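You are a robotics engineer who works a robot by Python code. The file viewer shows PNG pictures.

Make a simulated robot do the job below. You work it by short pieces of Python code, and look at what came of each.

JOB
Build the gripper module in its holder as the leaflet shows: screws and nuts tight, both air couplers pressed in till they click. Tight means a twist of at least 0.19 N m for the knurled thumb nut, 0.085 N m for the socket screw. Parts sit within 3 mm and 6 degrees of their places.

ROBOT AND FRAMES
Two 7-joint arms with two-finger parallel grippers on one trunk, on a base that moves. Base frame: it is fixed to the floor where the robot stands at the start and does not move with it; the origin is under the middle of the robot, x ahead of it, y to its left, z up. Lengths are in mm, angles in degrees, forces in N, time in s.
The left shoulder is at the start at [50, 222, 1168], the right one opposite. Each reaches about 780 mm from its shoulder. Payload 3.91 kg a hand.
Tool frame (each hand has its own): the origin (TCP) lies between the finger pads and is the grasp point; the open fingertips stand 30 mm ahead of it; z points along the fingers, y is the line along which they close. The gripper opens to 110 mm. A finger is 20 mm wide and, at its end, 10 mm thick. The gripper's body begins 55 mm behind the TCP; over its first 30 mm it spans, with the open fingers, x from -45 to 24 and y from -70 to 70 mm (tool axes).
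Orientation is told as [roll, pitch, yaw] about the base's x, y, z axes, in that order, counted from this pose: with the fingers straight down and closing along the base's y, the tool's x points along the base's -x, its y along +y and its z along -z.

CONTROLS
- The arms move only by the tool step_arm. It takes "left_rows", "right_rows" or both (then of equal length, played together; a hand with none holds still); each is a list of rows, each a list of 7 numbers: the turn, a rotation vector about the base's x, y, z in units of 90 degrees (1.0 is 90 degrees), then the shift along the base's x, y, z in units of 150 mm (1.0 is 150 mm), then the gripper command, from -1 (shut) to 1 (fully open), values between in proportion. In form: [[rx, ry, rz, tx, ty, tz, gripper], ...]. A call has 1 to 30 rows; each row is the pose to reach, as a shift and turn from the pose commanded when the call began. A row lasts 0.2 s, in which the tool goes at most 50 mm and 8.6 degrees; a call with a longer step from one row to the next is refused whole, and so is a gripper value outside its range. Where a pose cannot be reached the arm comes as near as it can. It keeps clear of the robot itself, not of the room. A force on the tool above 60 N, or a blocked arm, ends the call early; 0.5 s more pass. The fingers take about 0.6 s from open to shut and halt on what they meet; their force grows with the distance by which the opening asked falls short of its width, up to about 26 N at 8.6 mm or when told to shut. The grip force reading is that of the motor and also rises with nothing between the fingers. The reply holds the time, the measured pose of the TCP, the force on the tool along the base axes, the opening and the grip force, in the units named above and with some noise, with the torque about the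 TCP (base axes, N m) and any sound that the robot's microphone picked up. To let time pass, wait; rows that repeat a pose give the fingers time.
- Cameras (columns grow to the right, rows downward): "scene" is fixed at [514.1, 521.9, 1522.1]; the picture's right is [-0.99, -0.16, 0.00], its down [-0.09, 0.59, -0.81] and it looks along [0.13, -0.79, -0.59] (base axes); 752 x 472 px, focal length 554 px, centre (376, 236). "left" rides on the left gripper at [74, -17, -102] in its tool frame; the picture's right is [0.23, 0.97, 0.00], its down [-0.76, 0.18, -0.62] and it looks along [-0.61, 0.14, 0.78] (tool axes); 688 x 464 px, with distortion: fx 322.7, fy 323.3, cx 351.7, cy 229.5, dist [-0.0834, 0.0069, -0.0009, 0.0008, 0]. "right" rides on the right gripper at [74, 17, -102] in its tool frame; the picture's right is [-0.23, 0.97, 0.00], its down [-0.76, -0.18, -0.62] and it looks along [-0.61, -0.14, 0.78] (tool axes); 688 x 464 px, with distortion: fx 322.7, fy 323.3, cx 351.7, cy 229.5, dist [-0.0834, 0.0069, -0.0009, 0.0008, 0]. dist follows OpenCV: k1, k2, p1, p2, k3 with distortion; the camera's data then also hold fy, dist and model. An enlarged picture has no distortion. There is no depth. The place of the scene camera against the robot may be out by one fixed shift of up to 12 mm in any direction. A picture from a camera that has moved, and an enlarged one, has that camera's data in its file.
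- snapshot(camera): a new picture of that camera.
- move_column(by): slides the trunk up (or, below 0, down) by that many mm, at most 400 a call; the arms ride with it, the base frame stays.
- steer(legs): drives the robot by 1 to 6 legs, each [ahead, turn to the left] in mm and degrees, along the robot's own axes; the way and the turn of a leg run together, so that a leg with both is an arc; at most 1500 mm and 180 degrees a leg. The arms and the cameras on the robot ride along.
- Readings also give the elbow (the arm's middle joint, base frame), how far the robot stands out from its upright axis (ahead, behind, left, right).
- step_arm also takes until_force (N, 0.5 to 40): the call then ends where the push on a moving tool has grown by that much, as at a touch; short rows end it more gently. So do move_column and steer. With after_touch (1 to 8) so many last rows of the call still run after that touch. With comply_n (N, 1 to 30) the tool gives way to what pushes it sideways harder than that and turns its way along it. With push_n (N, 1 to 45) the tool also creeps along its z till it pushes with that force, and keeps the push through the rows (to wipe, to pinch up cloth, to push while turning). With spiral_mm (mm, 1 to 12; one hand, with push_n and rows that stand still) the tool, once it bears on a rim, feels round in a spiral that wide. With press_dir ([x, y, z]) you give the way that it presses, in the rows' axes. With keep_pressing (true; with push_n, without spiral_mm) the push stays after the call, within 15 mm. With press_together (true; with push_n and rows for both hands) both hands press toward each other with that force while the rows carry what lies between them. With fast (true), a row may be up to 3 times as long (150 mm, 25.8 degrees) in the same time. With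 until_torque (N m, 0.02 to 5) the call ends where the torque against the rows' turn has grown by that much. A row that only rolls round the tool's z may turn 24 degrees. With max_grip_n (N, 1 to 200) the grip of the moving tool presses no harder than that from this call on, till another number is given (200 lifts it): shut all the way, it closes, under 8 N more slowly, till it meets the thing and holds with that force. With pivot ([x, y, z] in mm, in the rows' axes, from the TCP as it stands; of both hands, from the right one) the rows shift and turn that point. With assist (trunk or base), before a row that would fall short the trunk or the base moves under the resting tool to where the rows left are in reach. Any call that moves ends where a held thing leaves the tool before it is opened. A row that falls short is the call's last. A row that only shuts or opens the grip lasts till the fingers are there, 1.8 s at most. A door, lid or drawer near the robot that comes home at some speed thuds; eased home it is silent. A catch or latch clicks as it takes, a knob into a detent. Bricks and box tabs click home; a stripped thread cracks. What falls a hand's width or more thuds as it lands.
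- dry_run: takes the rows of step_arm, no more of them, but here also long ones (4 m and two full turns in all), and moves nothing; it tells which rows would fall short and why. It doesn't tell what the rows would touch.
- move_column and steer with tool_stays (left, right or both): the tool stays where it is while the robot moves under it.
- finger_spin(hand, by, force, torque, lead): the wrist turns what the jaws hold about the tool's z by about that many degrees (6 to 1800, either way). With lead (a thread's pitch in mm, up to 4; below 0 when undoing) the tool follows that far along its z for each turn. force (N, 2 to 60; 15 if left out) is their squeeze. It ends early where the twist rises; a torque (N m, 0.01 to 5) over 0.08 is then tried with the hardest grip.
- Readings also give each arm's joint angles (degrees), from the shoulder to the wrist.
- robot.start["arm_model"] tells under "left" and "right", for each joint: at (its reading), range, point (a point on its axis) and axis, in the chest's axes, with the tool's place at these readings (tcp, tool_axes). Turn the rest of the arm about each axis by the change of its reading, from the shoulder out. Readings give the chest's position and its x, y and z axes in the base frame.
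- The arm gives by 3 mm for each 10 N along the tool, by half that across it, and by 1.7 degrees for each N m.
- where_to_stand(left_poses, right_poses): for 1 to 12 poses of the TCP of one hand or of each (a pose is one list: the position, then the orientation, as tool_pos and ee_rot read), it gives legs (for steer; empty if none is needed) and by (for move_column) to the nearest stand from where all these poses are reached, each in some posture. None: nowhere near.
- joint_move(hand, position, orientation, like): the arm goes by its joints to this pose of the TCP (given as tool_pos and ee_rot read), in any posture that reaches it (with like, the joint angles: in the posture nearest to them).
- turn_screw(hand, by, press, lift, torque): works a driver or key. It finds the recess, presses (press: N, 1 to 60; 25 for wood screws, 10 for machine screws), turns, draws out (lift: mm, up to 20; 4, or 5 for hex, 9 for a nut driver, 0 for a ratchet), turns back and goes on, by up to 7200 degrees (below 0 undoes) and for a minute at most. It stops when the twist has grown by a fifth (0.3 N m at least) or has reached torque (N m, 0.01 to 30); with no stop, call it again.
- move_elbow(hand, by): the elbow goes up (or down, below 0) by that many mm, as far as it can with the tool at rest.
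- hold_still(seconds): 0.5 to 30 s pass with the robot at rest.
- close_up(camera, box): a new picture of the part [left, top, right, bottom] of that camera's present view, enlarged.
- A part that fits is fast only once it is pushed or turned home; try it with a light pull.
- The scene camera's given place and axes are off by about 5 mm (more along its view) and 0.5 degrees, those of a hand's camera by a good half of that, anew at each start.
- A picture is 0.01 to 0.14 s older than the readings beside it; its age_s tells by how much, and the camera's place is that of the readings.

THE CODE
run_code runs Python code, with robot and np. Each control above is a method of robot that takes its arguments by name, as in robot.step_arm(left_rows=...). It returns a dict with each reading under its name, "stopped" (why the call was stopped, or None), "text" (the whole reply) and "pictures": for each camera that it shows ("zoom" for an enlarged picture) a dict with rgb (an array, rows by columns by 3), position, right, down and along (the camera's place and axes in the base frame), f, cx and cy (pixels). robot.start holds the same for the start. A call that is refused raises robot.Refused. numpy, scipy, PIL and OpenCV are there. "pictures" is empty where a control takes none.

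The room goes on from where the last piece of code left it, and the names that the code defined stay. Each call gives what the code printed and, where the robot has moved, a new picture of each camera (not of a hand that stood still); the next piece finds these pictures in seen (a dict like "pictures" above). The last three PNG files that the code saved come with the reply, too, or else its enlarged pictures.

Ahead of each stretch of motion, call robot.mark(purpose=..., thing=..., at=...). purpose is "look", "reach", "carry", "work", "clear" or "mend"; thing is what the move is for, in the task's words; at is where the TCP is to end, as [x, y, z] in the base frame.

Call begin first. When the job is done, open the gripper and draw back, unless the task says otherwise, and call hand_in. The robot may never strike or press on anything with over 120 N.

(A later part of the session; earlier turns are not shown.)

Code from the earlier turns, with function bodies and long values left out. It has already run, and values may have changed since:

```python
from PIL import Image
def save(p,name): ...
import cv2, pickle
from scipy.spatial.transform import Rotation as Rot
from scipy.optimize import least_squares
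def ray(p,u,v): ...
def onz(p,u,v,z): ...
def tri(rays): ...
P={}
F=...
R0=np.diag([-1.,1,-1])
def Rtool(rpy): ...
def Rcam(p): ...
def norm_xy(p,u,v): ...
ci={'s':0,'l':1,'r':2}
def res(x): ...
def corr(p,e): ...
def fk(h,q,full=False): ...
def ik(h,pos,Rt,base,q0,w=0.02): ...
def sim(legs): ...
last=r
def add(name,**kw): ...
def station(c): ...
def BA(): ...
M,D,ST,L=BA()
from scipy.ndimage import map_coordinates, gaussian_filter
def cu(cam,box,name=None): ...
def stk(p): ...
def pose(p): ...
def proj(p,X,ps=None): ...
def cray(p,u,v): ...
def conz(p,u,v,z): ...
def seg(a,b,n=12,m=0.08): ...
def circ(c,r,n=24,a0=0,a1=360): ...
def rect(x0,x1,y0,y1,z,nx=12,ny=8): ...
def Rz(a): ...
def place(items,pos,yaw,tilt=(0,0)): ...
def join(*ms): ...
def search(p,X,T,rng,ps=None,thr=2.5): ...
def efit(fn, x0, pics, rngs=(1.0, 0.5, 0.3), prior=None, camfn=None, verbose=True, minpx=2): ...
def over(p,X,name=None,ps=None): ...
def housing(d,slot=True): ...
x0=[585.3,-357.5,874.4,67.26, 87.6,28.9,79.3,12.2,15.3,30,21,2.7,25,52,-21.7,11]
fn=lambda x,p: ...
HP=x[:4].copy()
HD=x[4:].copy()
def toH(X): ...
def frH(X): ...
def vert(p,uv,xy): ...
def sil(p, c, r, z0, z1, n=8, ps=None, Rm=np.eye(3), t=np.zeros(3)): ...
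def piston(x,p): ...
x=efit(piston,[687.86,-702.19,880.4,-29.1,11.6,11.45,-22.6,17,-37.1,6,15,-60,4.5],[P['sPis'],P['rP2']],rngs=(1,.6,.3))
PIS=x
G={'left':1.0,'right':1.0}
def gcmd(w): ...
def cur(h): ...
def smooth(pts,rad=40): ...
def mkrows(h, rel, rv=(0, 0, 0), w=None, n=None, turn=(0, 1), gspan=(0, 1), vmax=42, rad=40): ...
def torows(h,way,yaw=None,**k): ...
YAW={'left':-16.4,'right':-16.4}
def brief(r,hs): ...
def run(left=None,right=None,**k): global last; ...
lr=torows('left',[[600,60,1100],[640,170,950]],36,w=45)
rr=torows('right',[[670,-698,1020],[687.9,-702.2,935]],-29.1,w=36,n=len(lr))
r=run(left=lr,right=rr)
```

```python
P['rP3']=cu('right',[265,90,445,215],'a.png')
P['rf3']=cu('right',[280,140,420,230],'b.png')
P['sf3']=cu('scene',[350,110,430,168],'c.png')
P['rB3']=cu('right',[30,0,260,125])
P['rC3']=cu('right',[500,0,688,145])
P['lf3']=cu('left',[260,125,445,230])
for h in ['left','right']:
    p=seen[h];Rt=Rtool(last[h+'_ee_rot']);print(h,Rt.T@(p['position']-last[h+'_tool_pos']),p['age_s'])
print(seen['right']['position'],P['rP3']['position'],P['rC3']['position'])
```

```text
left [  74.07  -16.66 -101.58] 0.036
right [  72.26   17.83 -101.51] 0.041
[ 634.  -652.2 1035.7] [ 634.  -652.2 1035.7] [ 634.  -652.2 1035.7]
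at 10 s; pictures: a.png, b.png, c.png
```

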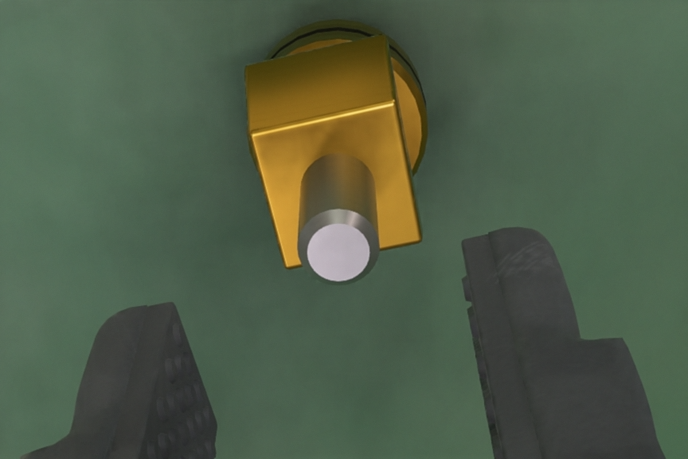

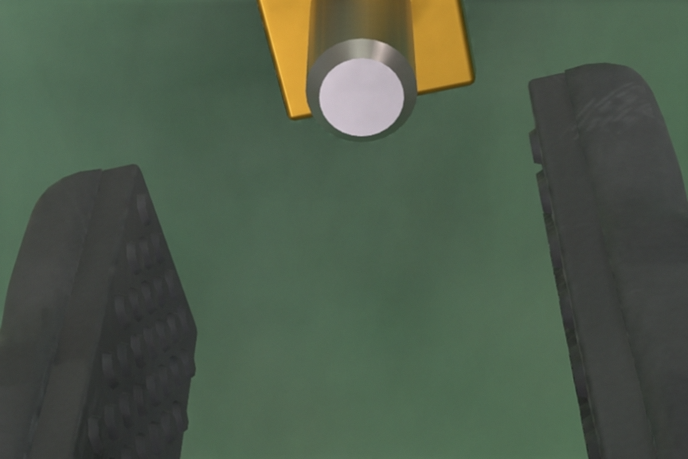

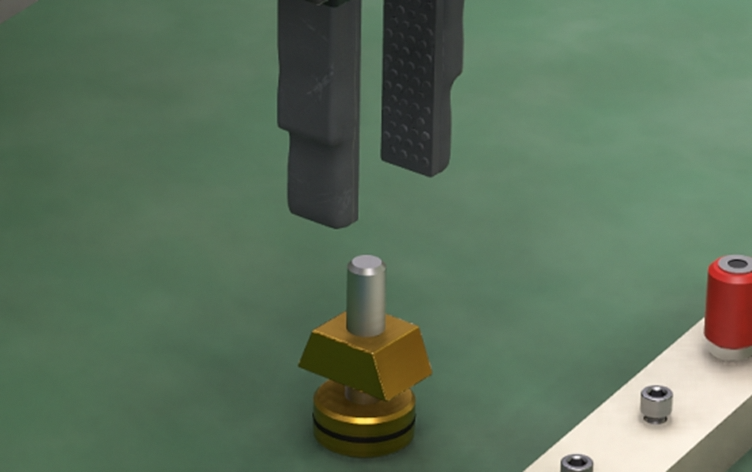

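```python
def fitc(p,X,r,rngs=(2,1,.5,.25),freer=True):
    fn=lambda x,p:circ((x[0],x[1],X[2]),x[2],36)
    x=efit(fn,[X[0],X[1],r],[p],rngs=rngs,prior=[20,20,1 if freer else .01],verbose=False)
    return tuple(proj(p,[x[0],x[1],X[2]])[0]),x
for nm,pic,rr_ in [('cplB','rB3',3),('cplR','rB3',3),('covF','rC3',3.2)]:
    uv,x=fitc(P[pic],L[nm],rr_);print(nm,uv,x,L[nm]);add(nm,**{pic:uv})
add('pis',rP3=(338.5,252))
add('w1',sPis=(385,242),rP2=(420,229),rP3=(394,102));add('w2',sPis=(467,195),rP2=(277,229),rP3=(251,134.5));add('w3',sPis=(277,203),rP2=(406,333),rP3=(422,241))
add('w4',sPis=(408,328),rP2=(412,141),rP3=(387,35));add('w5',sPis=(492,279),rP2=(272,140),rP3=(246,67))
M,D,ST,L=BA();print(M,D,sep='\n');print(L['pis'],L['holeN'],L['holeF'])
O,Rc=pose(P['rf3']);print(O)
# camera axes in the tool frame (mean of readings)
def nomR(h):
    Rs=[Rtool(rd[h+'_ee_rot']).T@Rcam(pc) for rd,pc in((robot.start,robot.start['pictures'][h]),(last,seen[h]))]
    return Rot.from_matrix(Rs).mean().as_matrix()
RTC={h:nomR(h)@Rot.from_rotvec(np.radians(M[ci[h[0]]][3:])).as_matrix() for h in('left','right')}
Rt=Rc@RTC['right'].T;print('tool rot',Rot.from_matrix(Rt@R0).as_euler('xyz',degrees=True))
for a,b in [((381,159),(197,332)),((432,177.5),(138,162))]:
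    X,e=tri([cray(P['sf3'],*a),cray(P['rf3'],*b)]);print(X,e,'from cam, tool axes',(X-O)@Rt)
for h,lst in [('right',[('rf1',(411,83)),('rf1',(487,230)),('rf2',(171,88)),('rf2',(169.5,271)),('rf3',(138,162)),('rf3',(197,332)),('rf3',(528,80))]),
   ('left',[('lf1',(441,87)),('lf1',(443,264)),('lf2',(238,67)),('lf2',(160,214))])]:
  for k,uv in lst:
    d=RTC[h]@np.r_[norm_xy(P[k],*uv),1];print(k,d/d[2]*131)
save(P['lf3'],'a.png')
```

```text
cplB (np.float64(138.63740795099852), np.float64(284.05960316552034)) [ 559.68 -782.52    3.07] [ 558.01 -784.01  871.26]
cplR (np.float64(333.9898581680768), np.float64(174.95335176923038)) [ 576.91 -737.65    3.8 ] [ 577.07 -737.95  871.28]
covF (np.float64(412.3988279044363), np.float64(107.48534127729931)) [ 741.37 -550.65    3.36] [ 739.89 -551.14  840.52]
rms px 0.40496684016766915 bad [('cplB', 'l', array([1.7, 0.2])), ('cplR', 's', array([ 2. , -1.9])), ('cplR', 'r', array([ 2.2, -0.4]))]
[[ 0.65  4.33 -1.15 -0.48 -0.38 -0.26]
 [-0.73  2.71 -0.62 -0.23 -0.13 -0.17]
 [-0.22 -1.75  0.92 -0.08 -0.04 -0.07]]
[[-0.28  0.33 -0.27 -0.   -0.03 -0.03]
 [ 0.16  0.04  0.17 -0.03  0.01  0.  ]
 [ 0.26 -0.36  0.16  0.01  0.01  0.05]
 [ 0.14  0.17 -0.09 -0.02  0.02 -0.04]
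 [-0.45 -0.07  0.07  0.   -0.04 -0.02]
 [ 0.01  0.04 -0.01 -0.02 -0.01 -0.01]]
[ 689.12 -701.95  880.47] [ 578.6  -321.75  874.36] [ 594.18 -393.09  874.37]
[ 632.95 -652.16 1033.79]
tool rot [ -0.09   0.08 -28.99]
[ 688.24 -723.2   904.62] [0.06, 0.06] from cam, tool axes [-82.97 -35.13 129.12]
[ 671.3  -713.71  904.48] [0.05, 0.05] from cam, tool axes [-63.55 -35.05 129.28]
rf1 [-64.32 -72.94 131.  ]
rf1 [-84.23 -73.34 131.  ]
rf2 [-64.57  38.91 131.  ]
rf2 [-85.15  38.91 131.  ]
rf3 [-64.45 -35.49 131.  ]
rf3 [-84.11 -35.66 131.  ]
rf3 [-64.58   1.24 131.  ]
lf1 [-60.31 -39.35 131.  ]
lf1 [-79.4  -39.27 131.  ]
lf2 [-60.3   69.48 131.  ]
lf2 [-79.52  69.44 131.  ]
at 10 s; pictures: a.png
```

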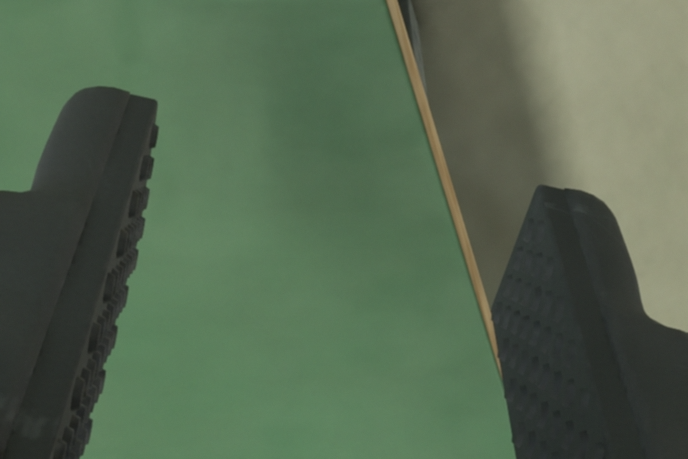

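```python
for nm,pic,rr_,off in [('cplB','rB3',3.8,[-1,0,0]),('cplR','rB3',3.8,[-1,0,0]),('covF','rC3',3.3,[0,0,0])]:
    uv,x=fitc(P[pic],L[nm]+off,rr_,rngs=(1.5,1,.5,.25));print(nm,uv,x,L[nm]);add(nm,**{pic:uv})
    for pic in {'cplB':['rB2','sCpl'],'cplR':['rB2','sCpl'],'covF':['sA']}[nm]:
        uv,x=fitc(P[pic],L[nm],rr_,rngs=(1,.5,.25));print('  ',pic,np.array(uv),x);add(nm,**{pic:uv})
M,D,ST,L=BA();print(M,D,sep='\n');print(L['pis'],L['holeN'],L['holeF'])
O,Rc=pose(P['rf3']);print(O)
RTC={h:nomR(h)@Rot.from_rotvec(np.radians(M[ci[h[0]]][3:])).as_matrix() for h in('left','right')}
Rt=Rc@RTC['right'].T
for a,b in [((381,159),(197,332)),((432,177.5),(138,162))]:
    X,e=tri([cray(P['sf3'],*a),cray(P['rf3'],*b)]);print(X,e,'from cam, tool axes',(X-O)@Rt)
over(P['rB3'],join(circ(L['cplB'],3.8),circ(L['cplR'],3.8))[0],'a.png');over(P['rC3'],circ(L['covF'],3.3)[0],'b.png')
for uv in [(158,98),(538,183)]:
    d=RTC['left']@np.r_[norm_xy(P['lf3'],*uv),1];print(d/d[2]*131)
```

```text
cplB (np.float64(138.6333985653108), np.float64(284.05758649835104)) [ 559.62 -783.9     3.08] [ 559.55 -784.15  870.7 ]
   rB2 [107.39 231.06] [ 559.69 -784.37    3.04]
   sCpl [443.98  75.88] [ 559.42 -784.58    3.1 ]
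cplR (np.float64(335.7537312107263), np.float64(172.20184588884075)) [ 577.48 -737.36    3.96] [ 577.68 -737.64  872.35]
   rB2 [263.37 216.2 ] [ 577.92 -737.46    3.02]
   sCpl [309.1  191.65] [ 577.64 -736.8     4.53]
covF (np.float64(412.3976142963677), np.float64(107.48582285453028)) [ 741.49 -551.46    3.36] [ 741.51 -551.44  839.99]
   sA [401.26 139.78] [ 741.48 -551.7     3.19]
rms px 0.37559664240507823 bad [('cplR', 's', array([ 2.1, -1.7]))]
[[ 0.55  4.31 -1.37 -0.48 -0.38 -0.25]
 [-0.69  2.77 -0.6  -0.23 -0.13 -0.17]
 [-0.22 -1.77  0.93 -0.08 -0.03 -0.08]]
[[-0.26  0.34 -0.29 -0.   -0.03 -0.03]
 [ 0.15  0.03  0.19 -0.03  0.01  0.  ]
 [ 0.25 -0.36  0.18  0.01  0.01  0.06]
 [ 0.16  0.06 -0.06 -0.03  0.01 -0.02]
 [-0.46  0.03  0.02  0.01 -0.03 -0.04]
 [ 0.01  0.04 -0.01 -0.02 -0.01 -0.01]]
[ 689.22 -701.96  880.4 ] [ 578.68 -321.69  874.34] [ 594.25 -393.03  874.35]
[ 632.98 -652.18 1033.87]
[ 688.35 -723.23  904.57] [0.05, 0.05] from cam, tool axes [-83.05 -35.14 129.23]
[ 671.39 -713.76  904.42] [0.06, 0.06] from cam, tool axes [-63.62 -35.06 129.41]
[-60.25  -8.36 131.  ]
[-60.41  38.32 131.  ]
at 10 s; pictures: a.png, b.png
```

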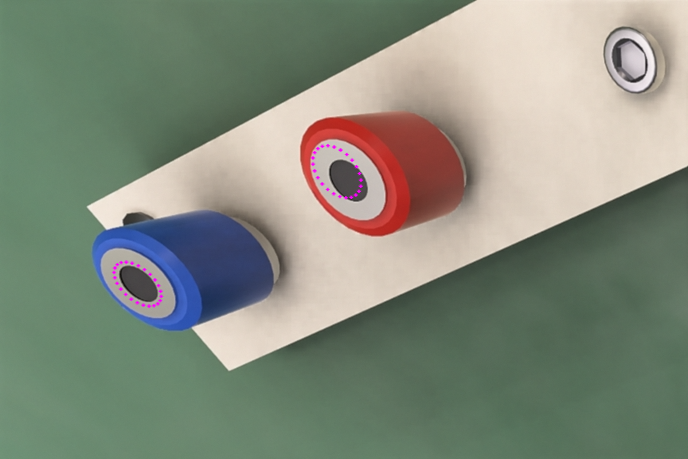

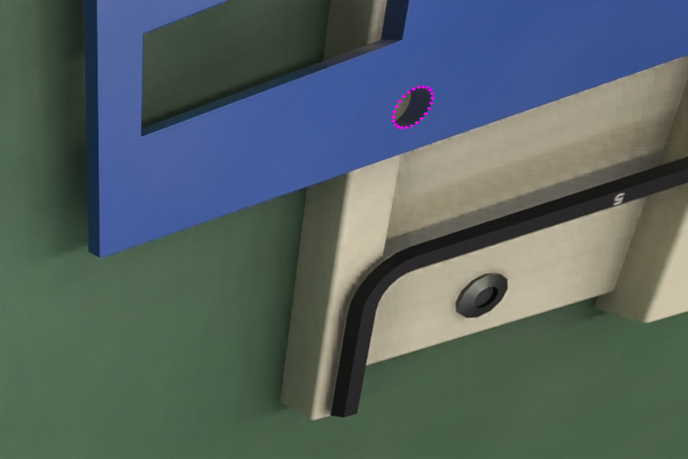

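```python
add('cplR',rB3=(348.5,180.5));del F['cplR']['sCpl'];add('scr2',rB3=(630.5,60))
M,D,ST,L=BA();print(M,D,sep='\n');print(L['pis'],L['holeN'],L['holeF'])
O,Rc=pose(P['rf3']);print(O)
RTC={h:nomR(h)@Rot.from_rotvec(np.radians(M[ci[h[0]]][3:])).as_matrix() for h in('left','right')}
Rt=Rc@RTC['right'].T
for a,b in [((381,159),(197,332)),((432,177.5),(138,162))]:
    X,e=tri([cray(P['sf3'],*a),cray(P['rf3'],*b)]);print(X,e,'from cam, tool axes',(X-O)@Rt)
for h,lst in [('right',[('rf1',(411,83)),('rf1',(487,230)),('rf2',(171,88)),('rf2',(169.5,266)),('rf3',(138,162)),('rf3',(197,332)),('rf3',(528,80))]),
   ('left',[('lf1',(441,87)),('lf1',(443,264)),('lf2',(238,67)),('lf2',(160,214)),('lf3',(158,98)),('lf3',(538,183))])]:
  for k,uv in lst:
    d=RTC[h]@np.r_[norm_xy(P[k],*uv),1];print(k,d/d[2]*130)
fn=lambda x,p:place(housing(x[4:]),x[:3],x[3])
x=efit(fn,np.r_[(L['holeN']+L['holeF'])/2,HP[3],HD],[P[k] for k in['sH1','sH2','lH2','rH2']],rngs=(0.8,0.4,0.3));print(x);HP=x[:4].copy();HD=x[4:].copy()
PIS=efit(piston,np.r_[L['pis'],PIS[3:]],[P['sPis'],P['rP2'],P['rP3']],rngs=(.6,.3));print(PIS)
over(P['rP3'],piston(PIS,P['rP3'])[0],'a.png');
```

```text
rms px 0.3114395185411746 bad []
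[[-0.12  5.55 -1.17 -0.44 -0.36 -0.26]
 [-0.47  2.99 -0.31 -0.19 -0.14 -0.17]
 [-0.44 -1.46  0.86 -0.03 -0.01 -0.09]]
[[-0.19  0.32 -0.3  -0.01 -0.03 -0.02]
 [ 0.11  0.07  0.25 -0.02  0.01 -0.  ]
 [ 0.34 -0.43  0.09  0.01  0.    0.06]
 [ 0.12  0.14  0.27 -0.03 -0.   -0.03]
 [-0.56  0.06 -0.22  0.02 -0.   -0.04]
 [-0.    0.05 -0.01 -0.02 -0.01 -0.01]]
[ 689.35 -702.31  879.92] [ 578.85 -321.6   873.81] [ 594.43 -393.03  873.82]
[ 632.82 -652.47 1034.32]
[ 688.53 -723.84  904.01] [0.03, 0.03] from cam, tool axes [-83.49 -35.32 130.23]
[ 671.52 -714.33  903.85] [0.03, 0.03] from cam, tool axes [-64.   -35.23 130.42]
rf1 [-63.71 -72.24 130.  ]
rf1 [-83.44 -72.61 130.  ]
rf2 [-63.92  38.7  130.  ]
rf2 [-83.72  38.69 130.  ]
rf3 [-63.82 -35.11 130.  ]
rf3 [-83.32 -35.26 130.  ]
rf3 [-63.94   1.33 130.  ]
lf1 [-59.75 -39.07 130.  ]
lf1 [-78.67 -39.   130.  ]
lf2 [-59.73  68.88 130.  ]
lf2 [-78.79  68.83 130.  ]
lf3 [-59.68  -8.34 130.  ]
lf3 [-59.84  37.97 130.  ]
fit n 768 of 944 inl 693
[ 586.55 -357.18  873.81   67.26   87.92   29.04   79.81   12.33   16.32   29.95   21.02    2.97   24.96   51.87  -21.78   11.83]
fit n 285 of 300 inl 217
[ 689.48 -702.38  879.97  -29.58   11.98   11.39  -22.94   17.68  -37.36    6.     15.47  -60.47    4.51]
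at 10 s; pictures: a.png
```

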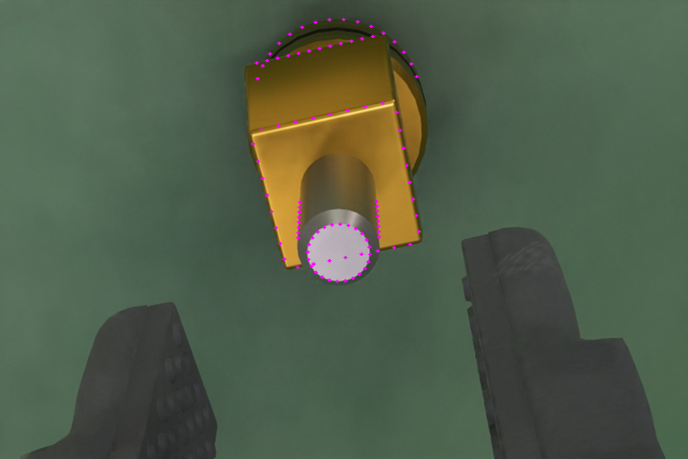

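```python
TIP={'right':np.array([-73.9,-16.9,130.4]),'left':np.array([-71.6,15.4,134.4])}
def tool(p):
    h={'l':'left','r':'right'}[p['cam']];O,Rc=pose(p);Rt=Rc@RTC[h].T;return O+Rt@TIP[h],Rt
def rpy(Rt): return Rot.from_matrix(Rt@R0).as_euler('xyz',degrees=True)
tp,Rt=tool(P['rP3']);print(tp,rpy(Rt))
d=np.r_[PIS[:2],860]-tp;print(d)
robot.mark(purpose='reach',thing='piston',at=[689,-702,890])
rows=mkrows('right',[d*[1,1,.3],d],vmax=25)
rows+=[rows[-1][:6]+[-1.0]]
r=run(right=rows)
P['rP4']=cu('right',[290,100,420,190],'a.png');P['s4']=cu('scene',[360,125,420,170],'b.png');print(tool(P['rP4'])[0])
```

```text
[ 689.05 -703.08  903.83] [ -0.07   0.09 -28.95]
[  0.43   0.71 -43.83]
right t 11.3 pos [689.3, -701.0, 892.0] rot [-0.1, 0.1, -28.9] F [-0.7, 0.7, -0.3] T [-0.02, 0.03, -0.02] w 11.3 gf 25.9 q [71.1, 40.1, -70.0, 55.4, -106.1, 88.0, -154.4]
   > right joints allow a turn about the tool's z of: [330.0, -10.0]
[ 690.33 -700.94  861.72]
at 11 s; pictures: scene, right, a.png, b.png
```

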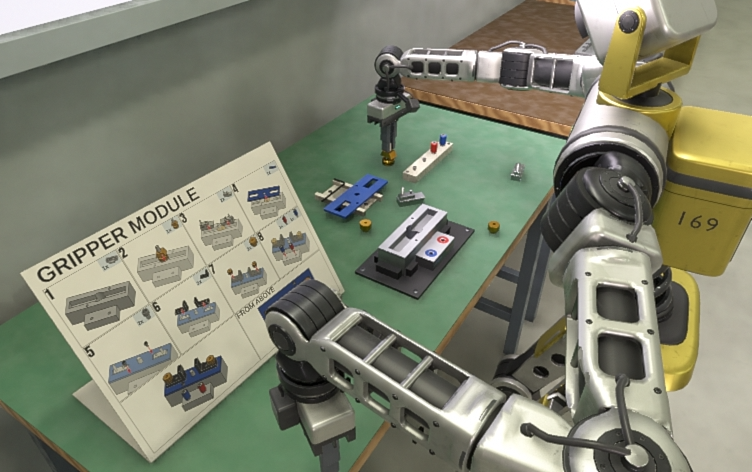

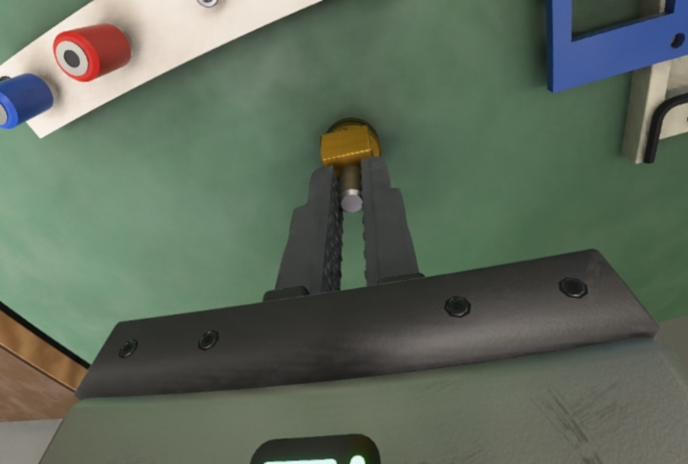

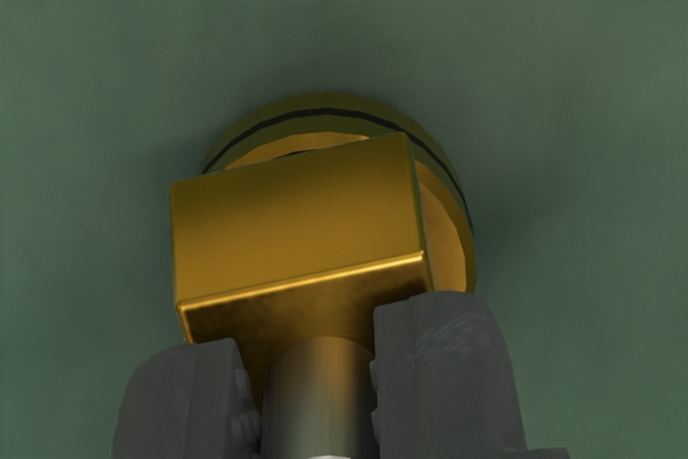

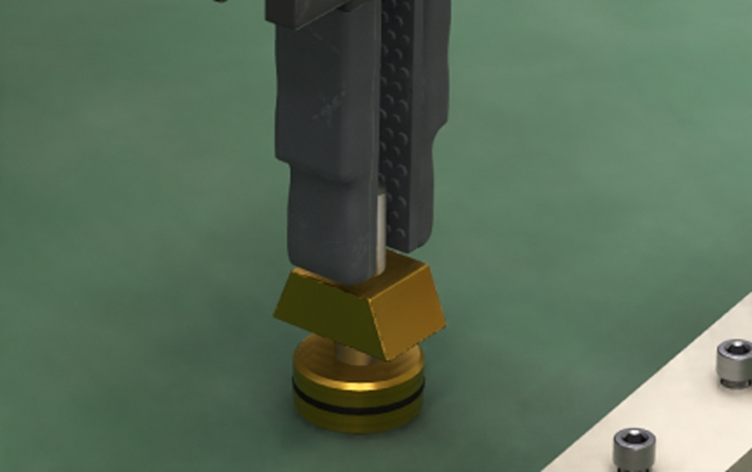

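```python
robot.mark(purpose='carry',thing='piston',at=[586,-357,906])
tp,Rt=tool(P['rP4'])
goal=np.r_[HP[:2],HP[2]+6+42]
d=goal-tp
rows=mkrows('right',[[0,0,85],[d[0],d[1],90],d],rv=(0,0,-83.2),turn=(.06,.9),rad=55)
print(len(rows),robot.dry_run(right_rows=rows)['text'])
r=run(right=rows)
def boxaround(cam,Xs,m=6):
    p=dict(robot.snapshot(camera=cam)['pictures'][cam]);p['cam']=cam[0];uv=proj(p,np.array(Xs,float));H,W=p['rgb'].shape[:2]
    a=np.maximum(uv.min(0)-m,0);b=np.minimum(uv.max(0)+m,[W,H]);return [a[0],a[1],b[0],b[1]]
def zoomat(cam,X,r,name=None):
    X=np.array(X,float);return cu(cam,boxaround(cam,[X+r*s*e for e in np.eye(3) for s in(1,-1)],1),name)
ps=zoomat('scene',frH([0,0,22]),40,'a.png');pr=zoomat('right',frH([0,0,15]),40,'b.png')
```

```text
14 every row is in reach
right t 12.5 pos [676.0, -659.1, 975.1] rot [0.0, -0.5, -48.0] F [0.3, -0.3, 0.0] T [-0.02, -0.01, -0.01] w 0.0 gf 20.5 q [76.3, 44.4, -67.1, 72.2, -103.8, 99.2, -123.7]
   > right joints allow a turn about the tool's z of: [300.0, -50.0]
   > stopped in row 4 (right hand): the held thing left the tool; the commanded pose is now the measured one
STOPPED stopped in row 4 (right hand): the held thing left the tool; the commanded pose is now the measured one
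at 12 s; pictures: scene, right, a.png, b.png
```

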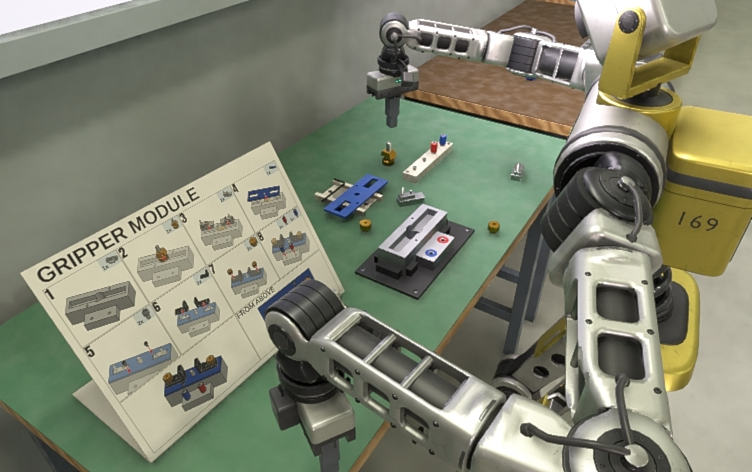

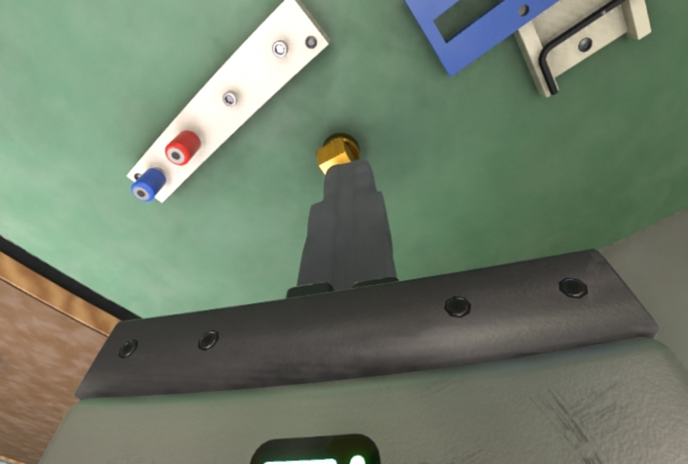

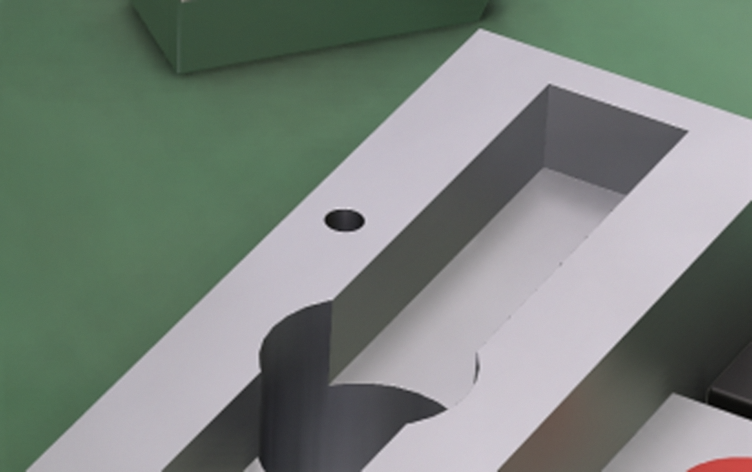

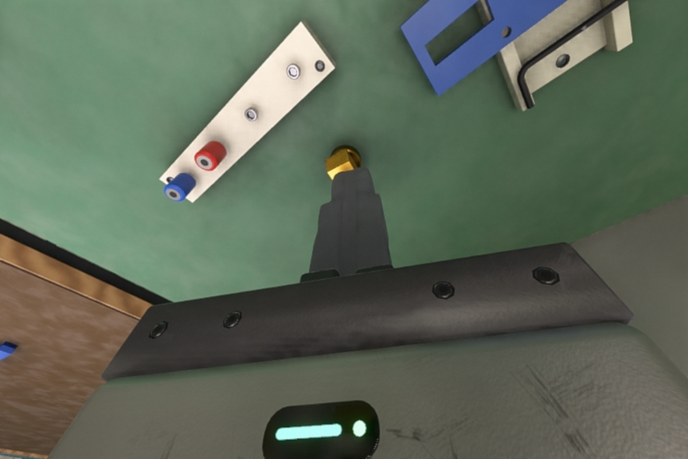

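```python
print(np.array(rows)*[90,90,90,150,150,150,1])
print(r['text'])
ps=cu('scene',[364,137,414,169],'a.png');pr=cu('right',[295,120,385,180],'b.png')
over(ps,piston(PIS,ps)[0],'c.png');
```

```text
[[   0.      0.     -0.      0.      0.     21.72   -1.  ]
 [   0.      0.     -6.72   -0.56    1.87   56.92   -1.  ]
 [   0.      0.    -14.43   -7.31   24.23   80.83   -1.  ]
 [   0.      0.    -22.14  -17.2    56.96   85.83   -1.  ]
 [   0.      0.    -29.85  -27.24   90.24   86.31   -1.  ]
 [   0.      0.    -37.56  -37.29  123.51   86.8    -1.  ]
 [   0.      0.    -45.27  -47.33  156.78   87.28   -1.  ]
 [   0.      0.    -52.98  -57.38  190.06   87.76   -1.  ]
 [   0.      0.    -60.69  -67.42  223.33   88.25   -1.  ]
 [   0.      0.    -68.4   -77.47  256.61   88.73   -1.  ]
 [   0.      0.    -76.11  -87.52  289.88   89.22   -1.  ]
 [   0.      0.    -83.2   -97.65  323.46   87.53   -1.  ]
 [   0.      0.    -83.2  -103.78  343.76   73.91   -1.  ]
 [   0.      0.    -83.2  -103.78  343.76   60.09   -1.  ]]
t: 12.5
left_tool_pos: [639.5, 169.6, 949.6]
left_ee_rot: [-0.1, 0.3, 35.7]
left_force: [0.2, 0.9, 0.0]
left_ft_torque: [-0.01, 0.0, -0.02]
left_gripper_width: 46.4
left_grasp_force: 0.0
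left_joint angles: [111.0, 107.8, -112.0, 118.9, -96.1, 91.5, -115.5]
left_elbow: [375.5, 292.5, 1134.0]
right_tool_pos: [676.0, -659.1, 975.1]
right_ee_rot: [0.0, -0.5, -48.0]
right_force: [0.3, -0.3, 0.0]
right_ft_torque: [-0.02, -0.01, -0.01]
right_gripper_width: 0.0
right_grasp_force: 20.5
right_joint angles: [76.3, 44.4, -67.1, 72.2, -103.8, 99.2, -123.7]
right_elbow: [392.0, -676.9, 1123.7]
right joints allow a turn about the tool's z of: [300.0, -50.0]
trunk travel left (down, up): [-410.0, 73.0]
robot x, y, heading: [249.9, -200.6, -16.8]
stands out: [589.0, 293.0, 568.0, 485.0]
chest position: [248.5, -202.7, 1167.6]
chest axes: [[0.959, -0.2834, -0.0001], [0.2834, 0.959, 0.0002], [0.0001, -0.0002, 1.0]]
stopped in row 4 (right hand): the held thing left the tool; the commanded pose is now the measured one
at 12 s; pictures: a.png, b.png, c.png
```

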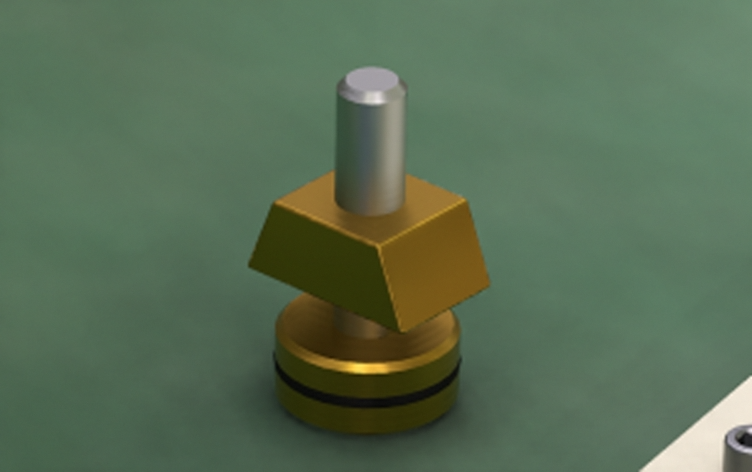

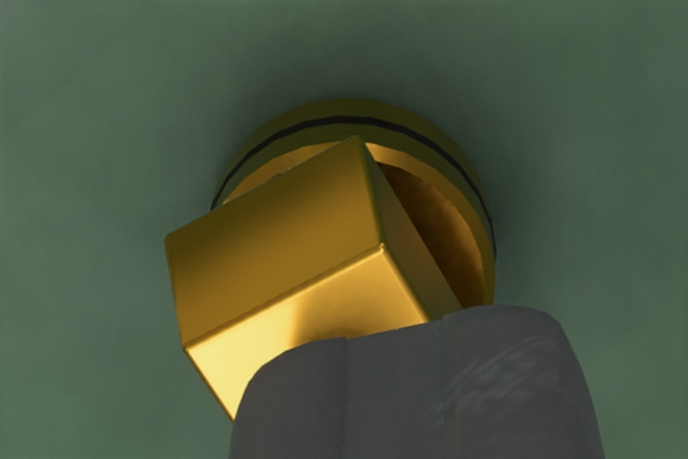

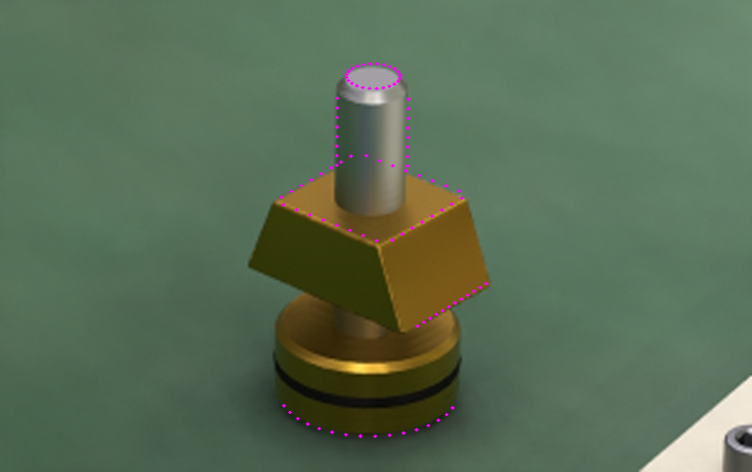

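```python
def pis2(x,p):
    return piston(np.r_[x[0],x[1],PIS[2],x[2],PIS[4:]],p)
print('gripped',efit(pis2,[PIS[0],PIS[1],PIS[3]],[P['s4']],rngs=(1,.6,.3)))
x=efit(pis2,[PIS[0],PIS[1],PIS[3]-2],[ps],rngs=(1,.6,.3));print('now',x);PN=x
print('before',efit(pis2,[PIS[0],PIS[1],PIS[3]],[P['sPis']],rngs=(1,.6,.3)))
def locate(pics,model,rngs=(2.5,1.2,.6,.3),pr=(1.5,1.5,1.5,.08,.08,.08)):
    k=stk(pics[0]);ST.pop(k,None);O,R=pose(pics[0])
    cf=lambda x:(O+x[:3],Rot.from_rotvec(np.radians(x[3:6])).as_matrix()@R)
    x=efit(lambda x,p:model,np.zeros(6),pics,rngs=rngs,prior=pr,camfn=cf);ST[k]=cf(x);print('cam corr',x);return x
pa=cu('right',[120,10,340,210],'a.png');pb=cu('right',[400,0,660,110],'b.png')
print(proj(pa,[L[k] for k in('cplB','cplR','scr2','scr1','blkb1')]),proj(pb,L['covF']))
```

```text
fit n 65 of 100 inl 35
gripped [ 690.25 -703.15  -35.77]
fit n 96 of 100 inl 69
now [ 689.53 -701.1   -32.4 ]
fit n 95 of 100 inl 77
before [ 689.49 -702.29  -29.53]
[[162.38 423.24]
 [241.29 342.63]
 [358.31 223.27]
 [465.21 113.99]
 [533.58  99.72]] [[307.08 120.99]]
at 12 s; pictures: a.png, b.png
```

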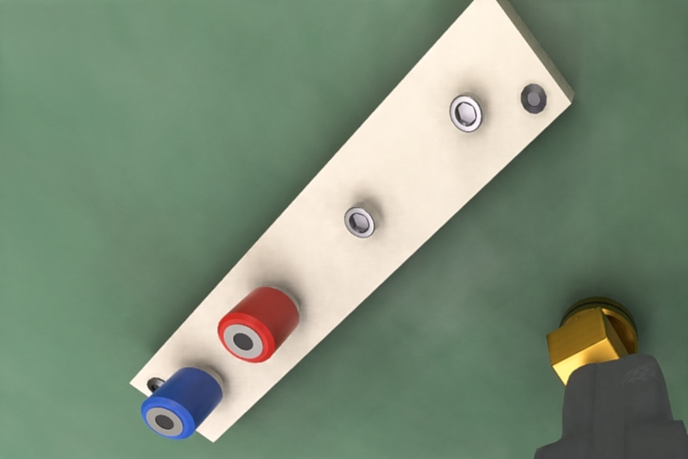

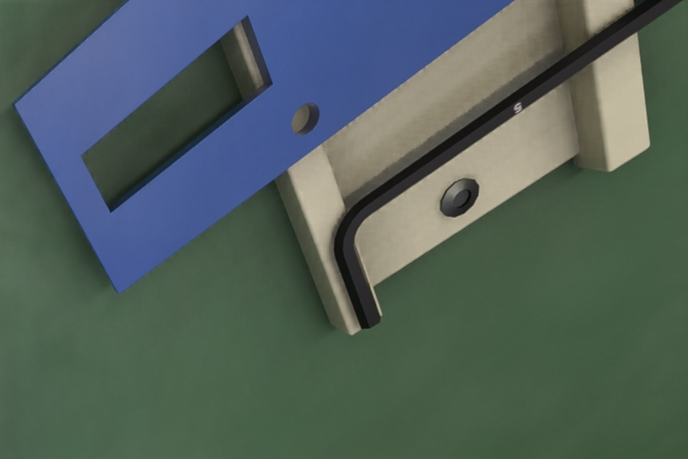

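```python
def rvto(Rt,yaw,h=None,tilt=(0,0)):
    return np.degrees(Rot.from_matrix(Rtool([tilt[0],tilt[1],yaw])@Rt.T).as_rotvec())
tp,Rt=tool(pa);print(tp,rpy(Rt))
robot.mark(purpose='mend',thing='piston',at=[689,-701,889])
d=np.r_[PN[:2],858.5]-tp
rows=mkrows('right',[d+[0,0,55],d],rv=rvto(Rt,-32.4),w=32,turn=(0,.65),gspan=(0,.1),vmax=25,rad=25)
rows+=[rows[-1]]
rows+=[rows[-1][:6]+[-1.0]]*2
r=run(right=rows)
p1=cu('right',[280,105,440,225],'a.png');print(tool(p1)[0])
s1=cu('scene',[360,125,420,170])
r=run(right=[[0,0,0,0,0,z/150,-1] for z in(1.5,3.5,6,6,6)])
p2=cu('right',[280,105,440,225],'b.png');s2=cu('scene',[360,125,420,170],'c.png');print(tool(p2)[0])
```

```text
[ 676.91 -659.02  943.88] [ -0.09  -0.34 -47.98]
right t 14.8 pos [686.9, -700.4, 889.6] rot [0.1, 0.0, -32.4] F [-0.1, 1.0, 0.0] T [-0.02, -0.02, 0.01] w 11.1 gf 26.1 q [71.0, 40.5, -70.4, 56.0, -105.8, 87.6, -150.7]
   > left_mean force: [0.6, 0.06, 0.06]
   > right_mean force: [0.08, 0.08, -0.34]
   > right joints allow a turn about the tool's z of: [330.0, -20.0]
[ 688.68 -701.44  859.2 ]
right t 15.9 pos [689.0, -701.2, 894.8] rot [0.1, 0.0, -32.4] F [0.7, -0.4, -1.0] T [0.01, 0.03, 0.02] w 11.1 gf 25.4 q [71.6, 40.4, -70.3, 55.8, -105.7, 88.2, -150.9]
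   > left_mean force: [0.43, -0.21, -0.13]
   > right_mean force: [0.12, 0.14, -2.12]
   > right joints allow a turn about the tool's z of: [330.0, -20.0]
[ 689.74 -702.39  863.99]
at 16 s; pictures: scene, right, a.png, b.png, c.png
```

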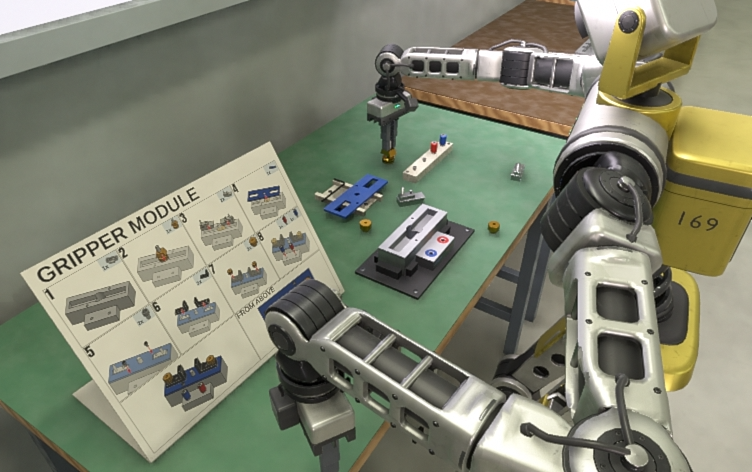

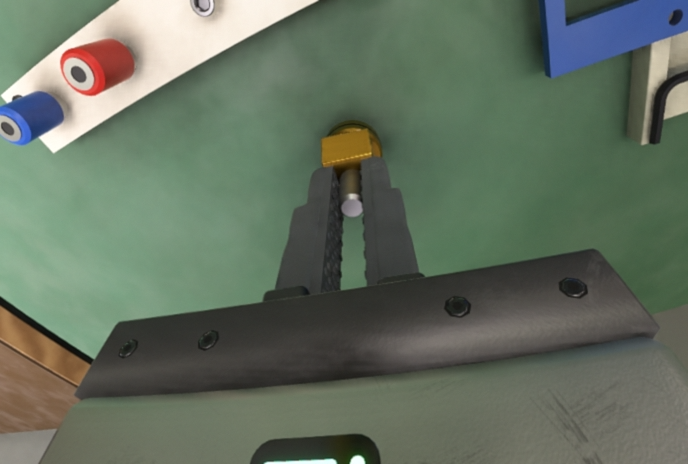

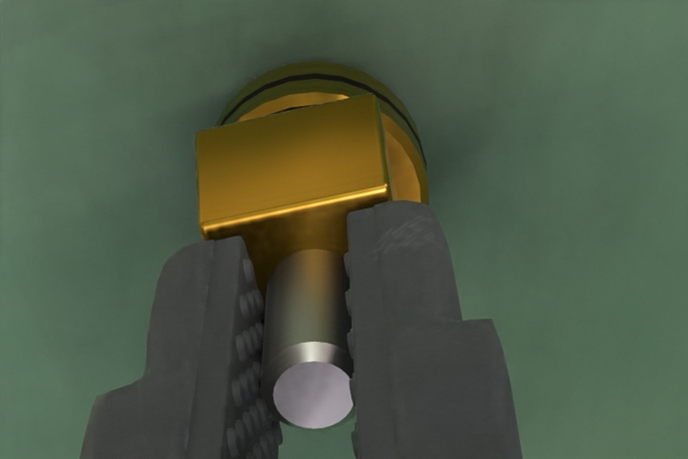

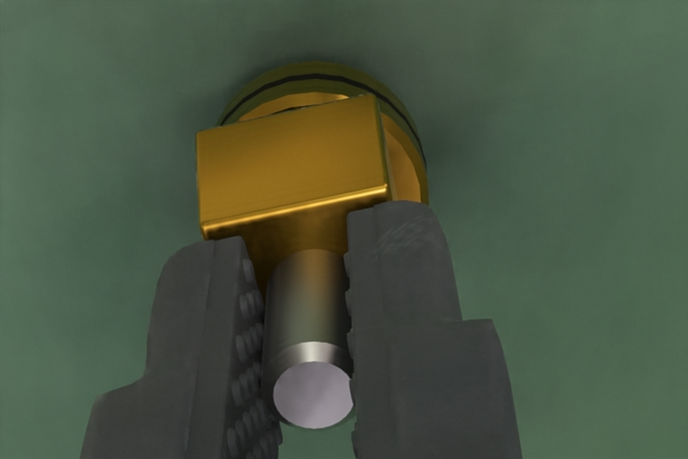

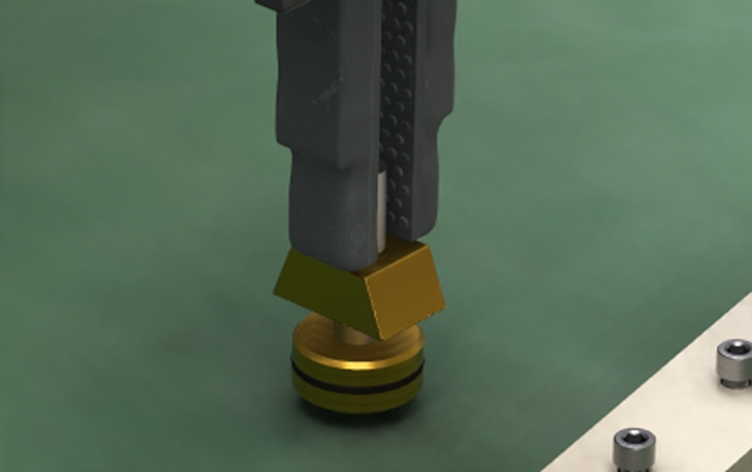

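```python
def mkrows(h,rel,rv=(0,0,0),w=None,n=None,turn=(0,1),gspan=(0,1),vmax=42,rad=40,soft=False):
    pts=smooth([np.zeros(3)]+list(rel),rad);s=np.r_[0,np.cumsum(np.linalg.norm(np.diff(pts,axis=0),axis=1))];Lh=s[-1];rv=np.array(rv,float)
    u=np.linspace(0,1,400);fr=np.clip((u-turn[0])/(turn[1]-turn[0]),0,1)
    c=np.r_[0,np.cumsum(np.maximum(np.diff(u)*Lh/vmax,np.diff(fr)*np.linalg.norm(rv)/8.2))]
    def prof(n):
        v=np.ones(n)
        if n>=3: v[0]=.55;v[-1]=.35
        if n>=5: v[-2]=.7
        if soft and n>=6: v[:4]=[.1,.25,.5,.75]
        return v
    if n is None:
        n=6 if soft else 1
        while prof(n).sum()<c[-1]*(1.6 if n<3 else 1): n+=1
    uu=np.interp(np.cumsum(prof(n))/prof(n).sum()*c[-1],c,u);g0=G[h];g1=g0 if w is None else gcmd(w);rows=[]
    for a in uu:
        q=[np.interp(a*Lh,s,pts[:,i]) for i in range(3)];f=np.interp(a,u,fr);gf=np.clip((a-gspan[0])/(gspan[1]-gspan[0]),0,1)
        rows.append([float(v) for v in np.r_[rv*f/90,np.array(q)/150,g0+(g1-g0)*gf]])
    return rows
robot.mark(purpose='carry',thing='piston',at=[586,-357,906])
tp=np.r_[PN[:2],864.3]
goal=np.r_[HP[:2],HP[2]+6+39.5]
d=goal-tp
rows=mkrows('right',[[0,0,70],[d[0],d[1],72],d],rv=(0,0,-80.3),turn=(.1,.92),rad=45,vmax=36,soft=True)
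r=run(right=rows)
ps=zoomat('scene',frH([0,0,22]),40,'a.png');pr=zoomat('right',frH([0,0,15]),40,'b.png');p3=cu('right',[280,105,440,225],'c.png')
```

```text
right t 19.5 pos [586.5, -355.8, 950.8] rot [0.1, 0.0, -112.6] F [-0.3, -0.6, -1.4] T [0.0, -0.01, 0.02] w 11.1 gf 26.1 q [75.4, 25.5, -79.5, 111.7, -100.9, 98.6, 0.3]
   > right joints allow a turn about the tool's z of: [170.0, -170.0]
at 20 s; pictures: scene, right, a.png, b.png, c.png
```

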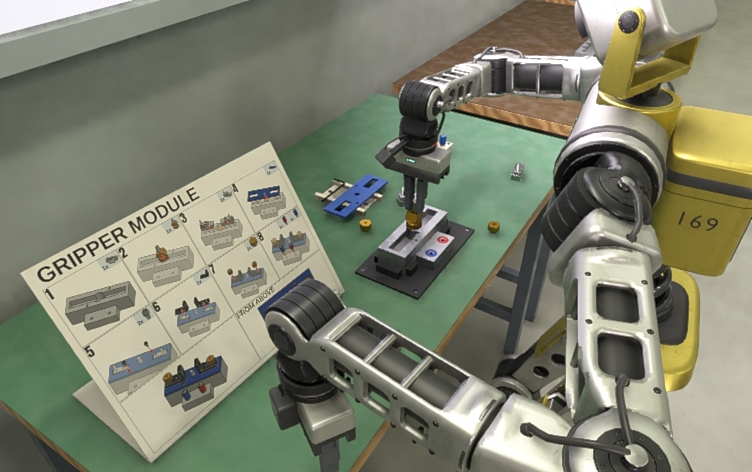

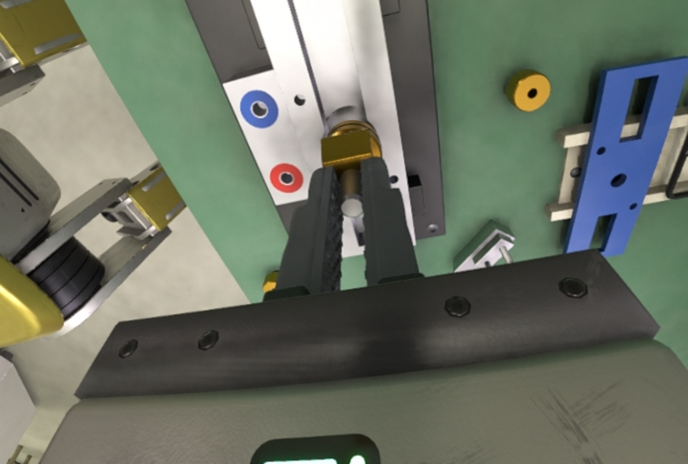

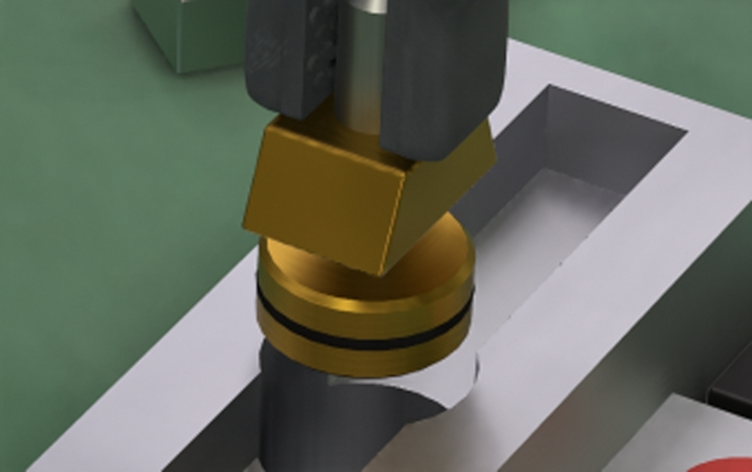

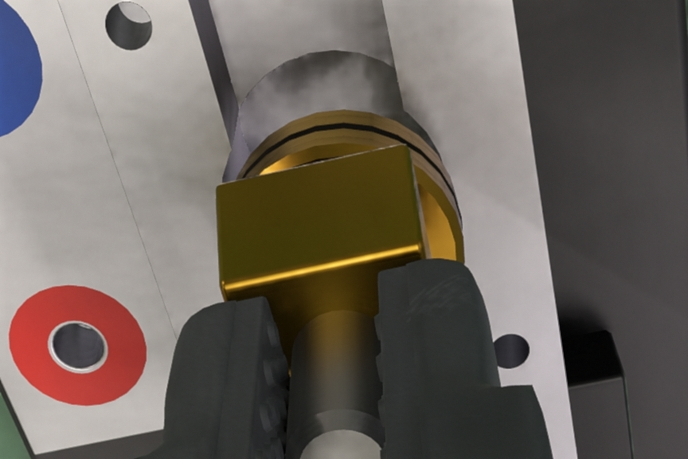

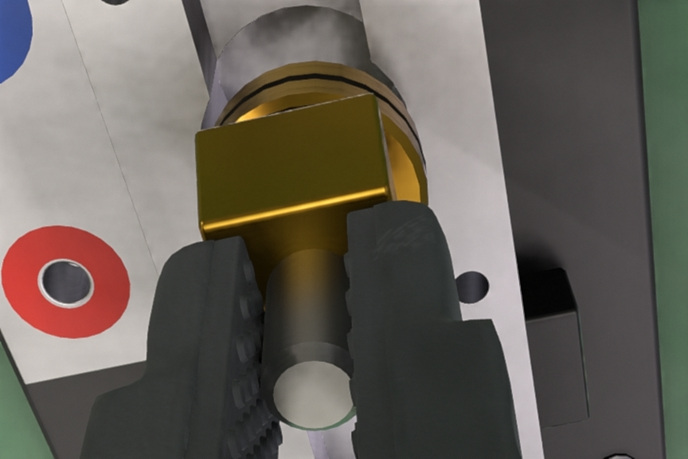

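```python
def hidden(O,X,boxes):
    hid=np.zeros(len(X),bool)
    for t,R,lo,hi in boxes:
        o=(O-t)@R;d=(X-O)@R;d=np.where(np.abs(d)<1e-9,1e-9,d)
        a=(np.array(lo)-o)/d;b=(np.array(hi)-o)/d
        t0=np.minimum(a,b).max(1);t1=np.maximum(a,b).min(1);n=np.linalg.norm(d,axis=1)
        hid|=(t0<t1)&(t1>0)&((1-t0)*n>1.0)
    return hid
def gripboxes(ph,m=1.5):
    h={'l':'left','r':'right'}[ph['cam']];t,R=tool(ph);w=last[h+'_gripper_width']/2;B=[]
    for s in(1,-1):
        for z0,z1,th,xx in((-22,0,11.5,10),(-90,-20,17,11.5)):
            ys=sorted([s*(w-m),s*(w+th+m)]);B.append((t,R,[-xx-m,ys[0],z0],[xx+m,ys[1],z1+m]))
    B.append((t,R,[-45,-72,-115],[27,72,-78]));return B
def vis(model,p,boxes):
    k=~hidden(pose(p)[0],model[0],boxes);return model[0][k],model[1][k]
HB=lambda:[(HP[:3],Rz(HP[3]),[-87.5,-28.6,-45],[87.5,28.6,-0.4])]
pw=cu('right',[200,0,450,260]);pw2=cu('right',[480,50,680,230])
t,R=tool(pw)
mod=join(place(housing(HD),HP[:3],HP[3]))
mod=vis(mod,pw,gripboxes(pw)+HB()+[(t,R,[-19,-17,-25],[19,17,42])])
locate([pw,pr],mod);over(pw,mod[0],'a.png')
t,R=tool(pw);print('tip',toH(t),rpy(R))
for a,b in [((403,175),(221,287)),((267,124),(421,247)),((381,277),(216,185)),((242,228),(408,143))]:
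    X,e=tri([cray(ps,*a),cray(pr,*b)]);print(toH(X),e)
print([ (L[k]-PIS[:3])@Rz(PIS[3]) for k in('w1','w2','w4','w5')])
def pis6(x,p):
    Rm=Rot.from_rotvec(np.radians([x[4],x[5],0])).as_matrix()@Rz(x[3]);wl,ww,wz,bl,bz,pr_,dr,dz,tr=PIS[4:]
    s1,a=sil(p,(0,0),15.5,-51,-58,Rm=Rm,t=x[:3])
    it=[seg((-bl,-ww,bz),(-bl,ww,bz))]+s1
    if p['cam']=='r': it+=[circ((0,0,0),tr)]
    it+=[seg((-bl,s*11.5,bz),(-wl,s*11.5,wz)) for s in(1,-1)]
    return place(it,x[:3],x[3],x[4:6])
x=efit(pis6,np.r_[t+[0,0,21.5],-112.7,0,0],[ps,p3],rngs=(1,.6,.3),prior=[5,5,5,2,.3,.3]);print(toH(x[:3]),x[3:])
over(ps,pis6(x,ps)[0],'b.png');over(p3,pis6(x,p3)[0],'c.png');
```

```text
fit n 159 of 258 inl 141
cam corr [-1.63  0.    0.43  0.03 -0.06 -0.02]
tip [ 1.23 -1.25 46.69] [   0.05    0.03 -112.53]
[12.09 10.28 44.68] [0.06, 0.06]
[ 11.88 -12.48  45.06] [0.19, 0.19]
[17.92 10.38 30.14] [0.29, 0.29]
[ 17.81 -12.78  30.06] [0.26, 0.26]
[array([-11.86,  11.33, -22.55]), array([-11.54, -11.38, -23.05]), array([-17.43,  11.76, -37.25]), array([-17.43, -11.43, -37.47])]
fit n 114 of 128 inl 73
[ 0.84 -1.18 67.91] [-112.27   -0.61   -0.11]
at 20 s; pictures: a.png, b.png, c.png
```

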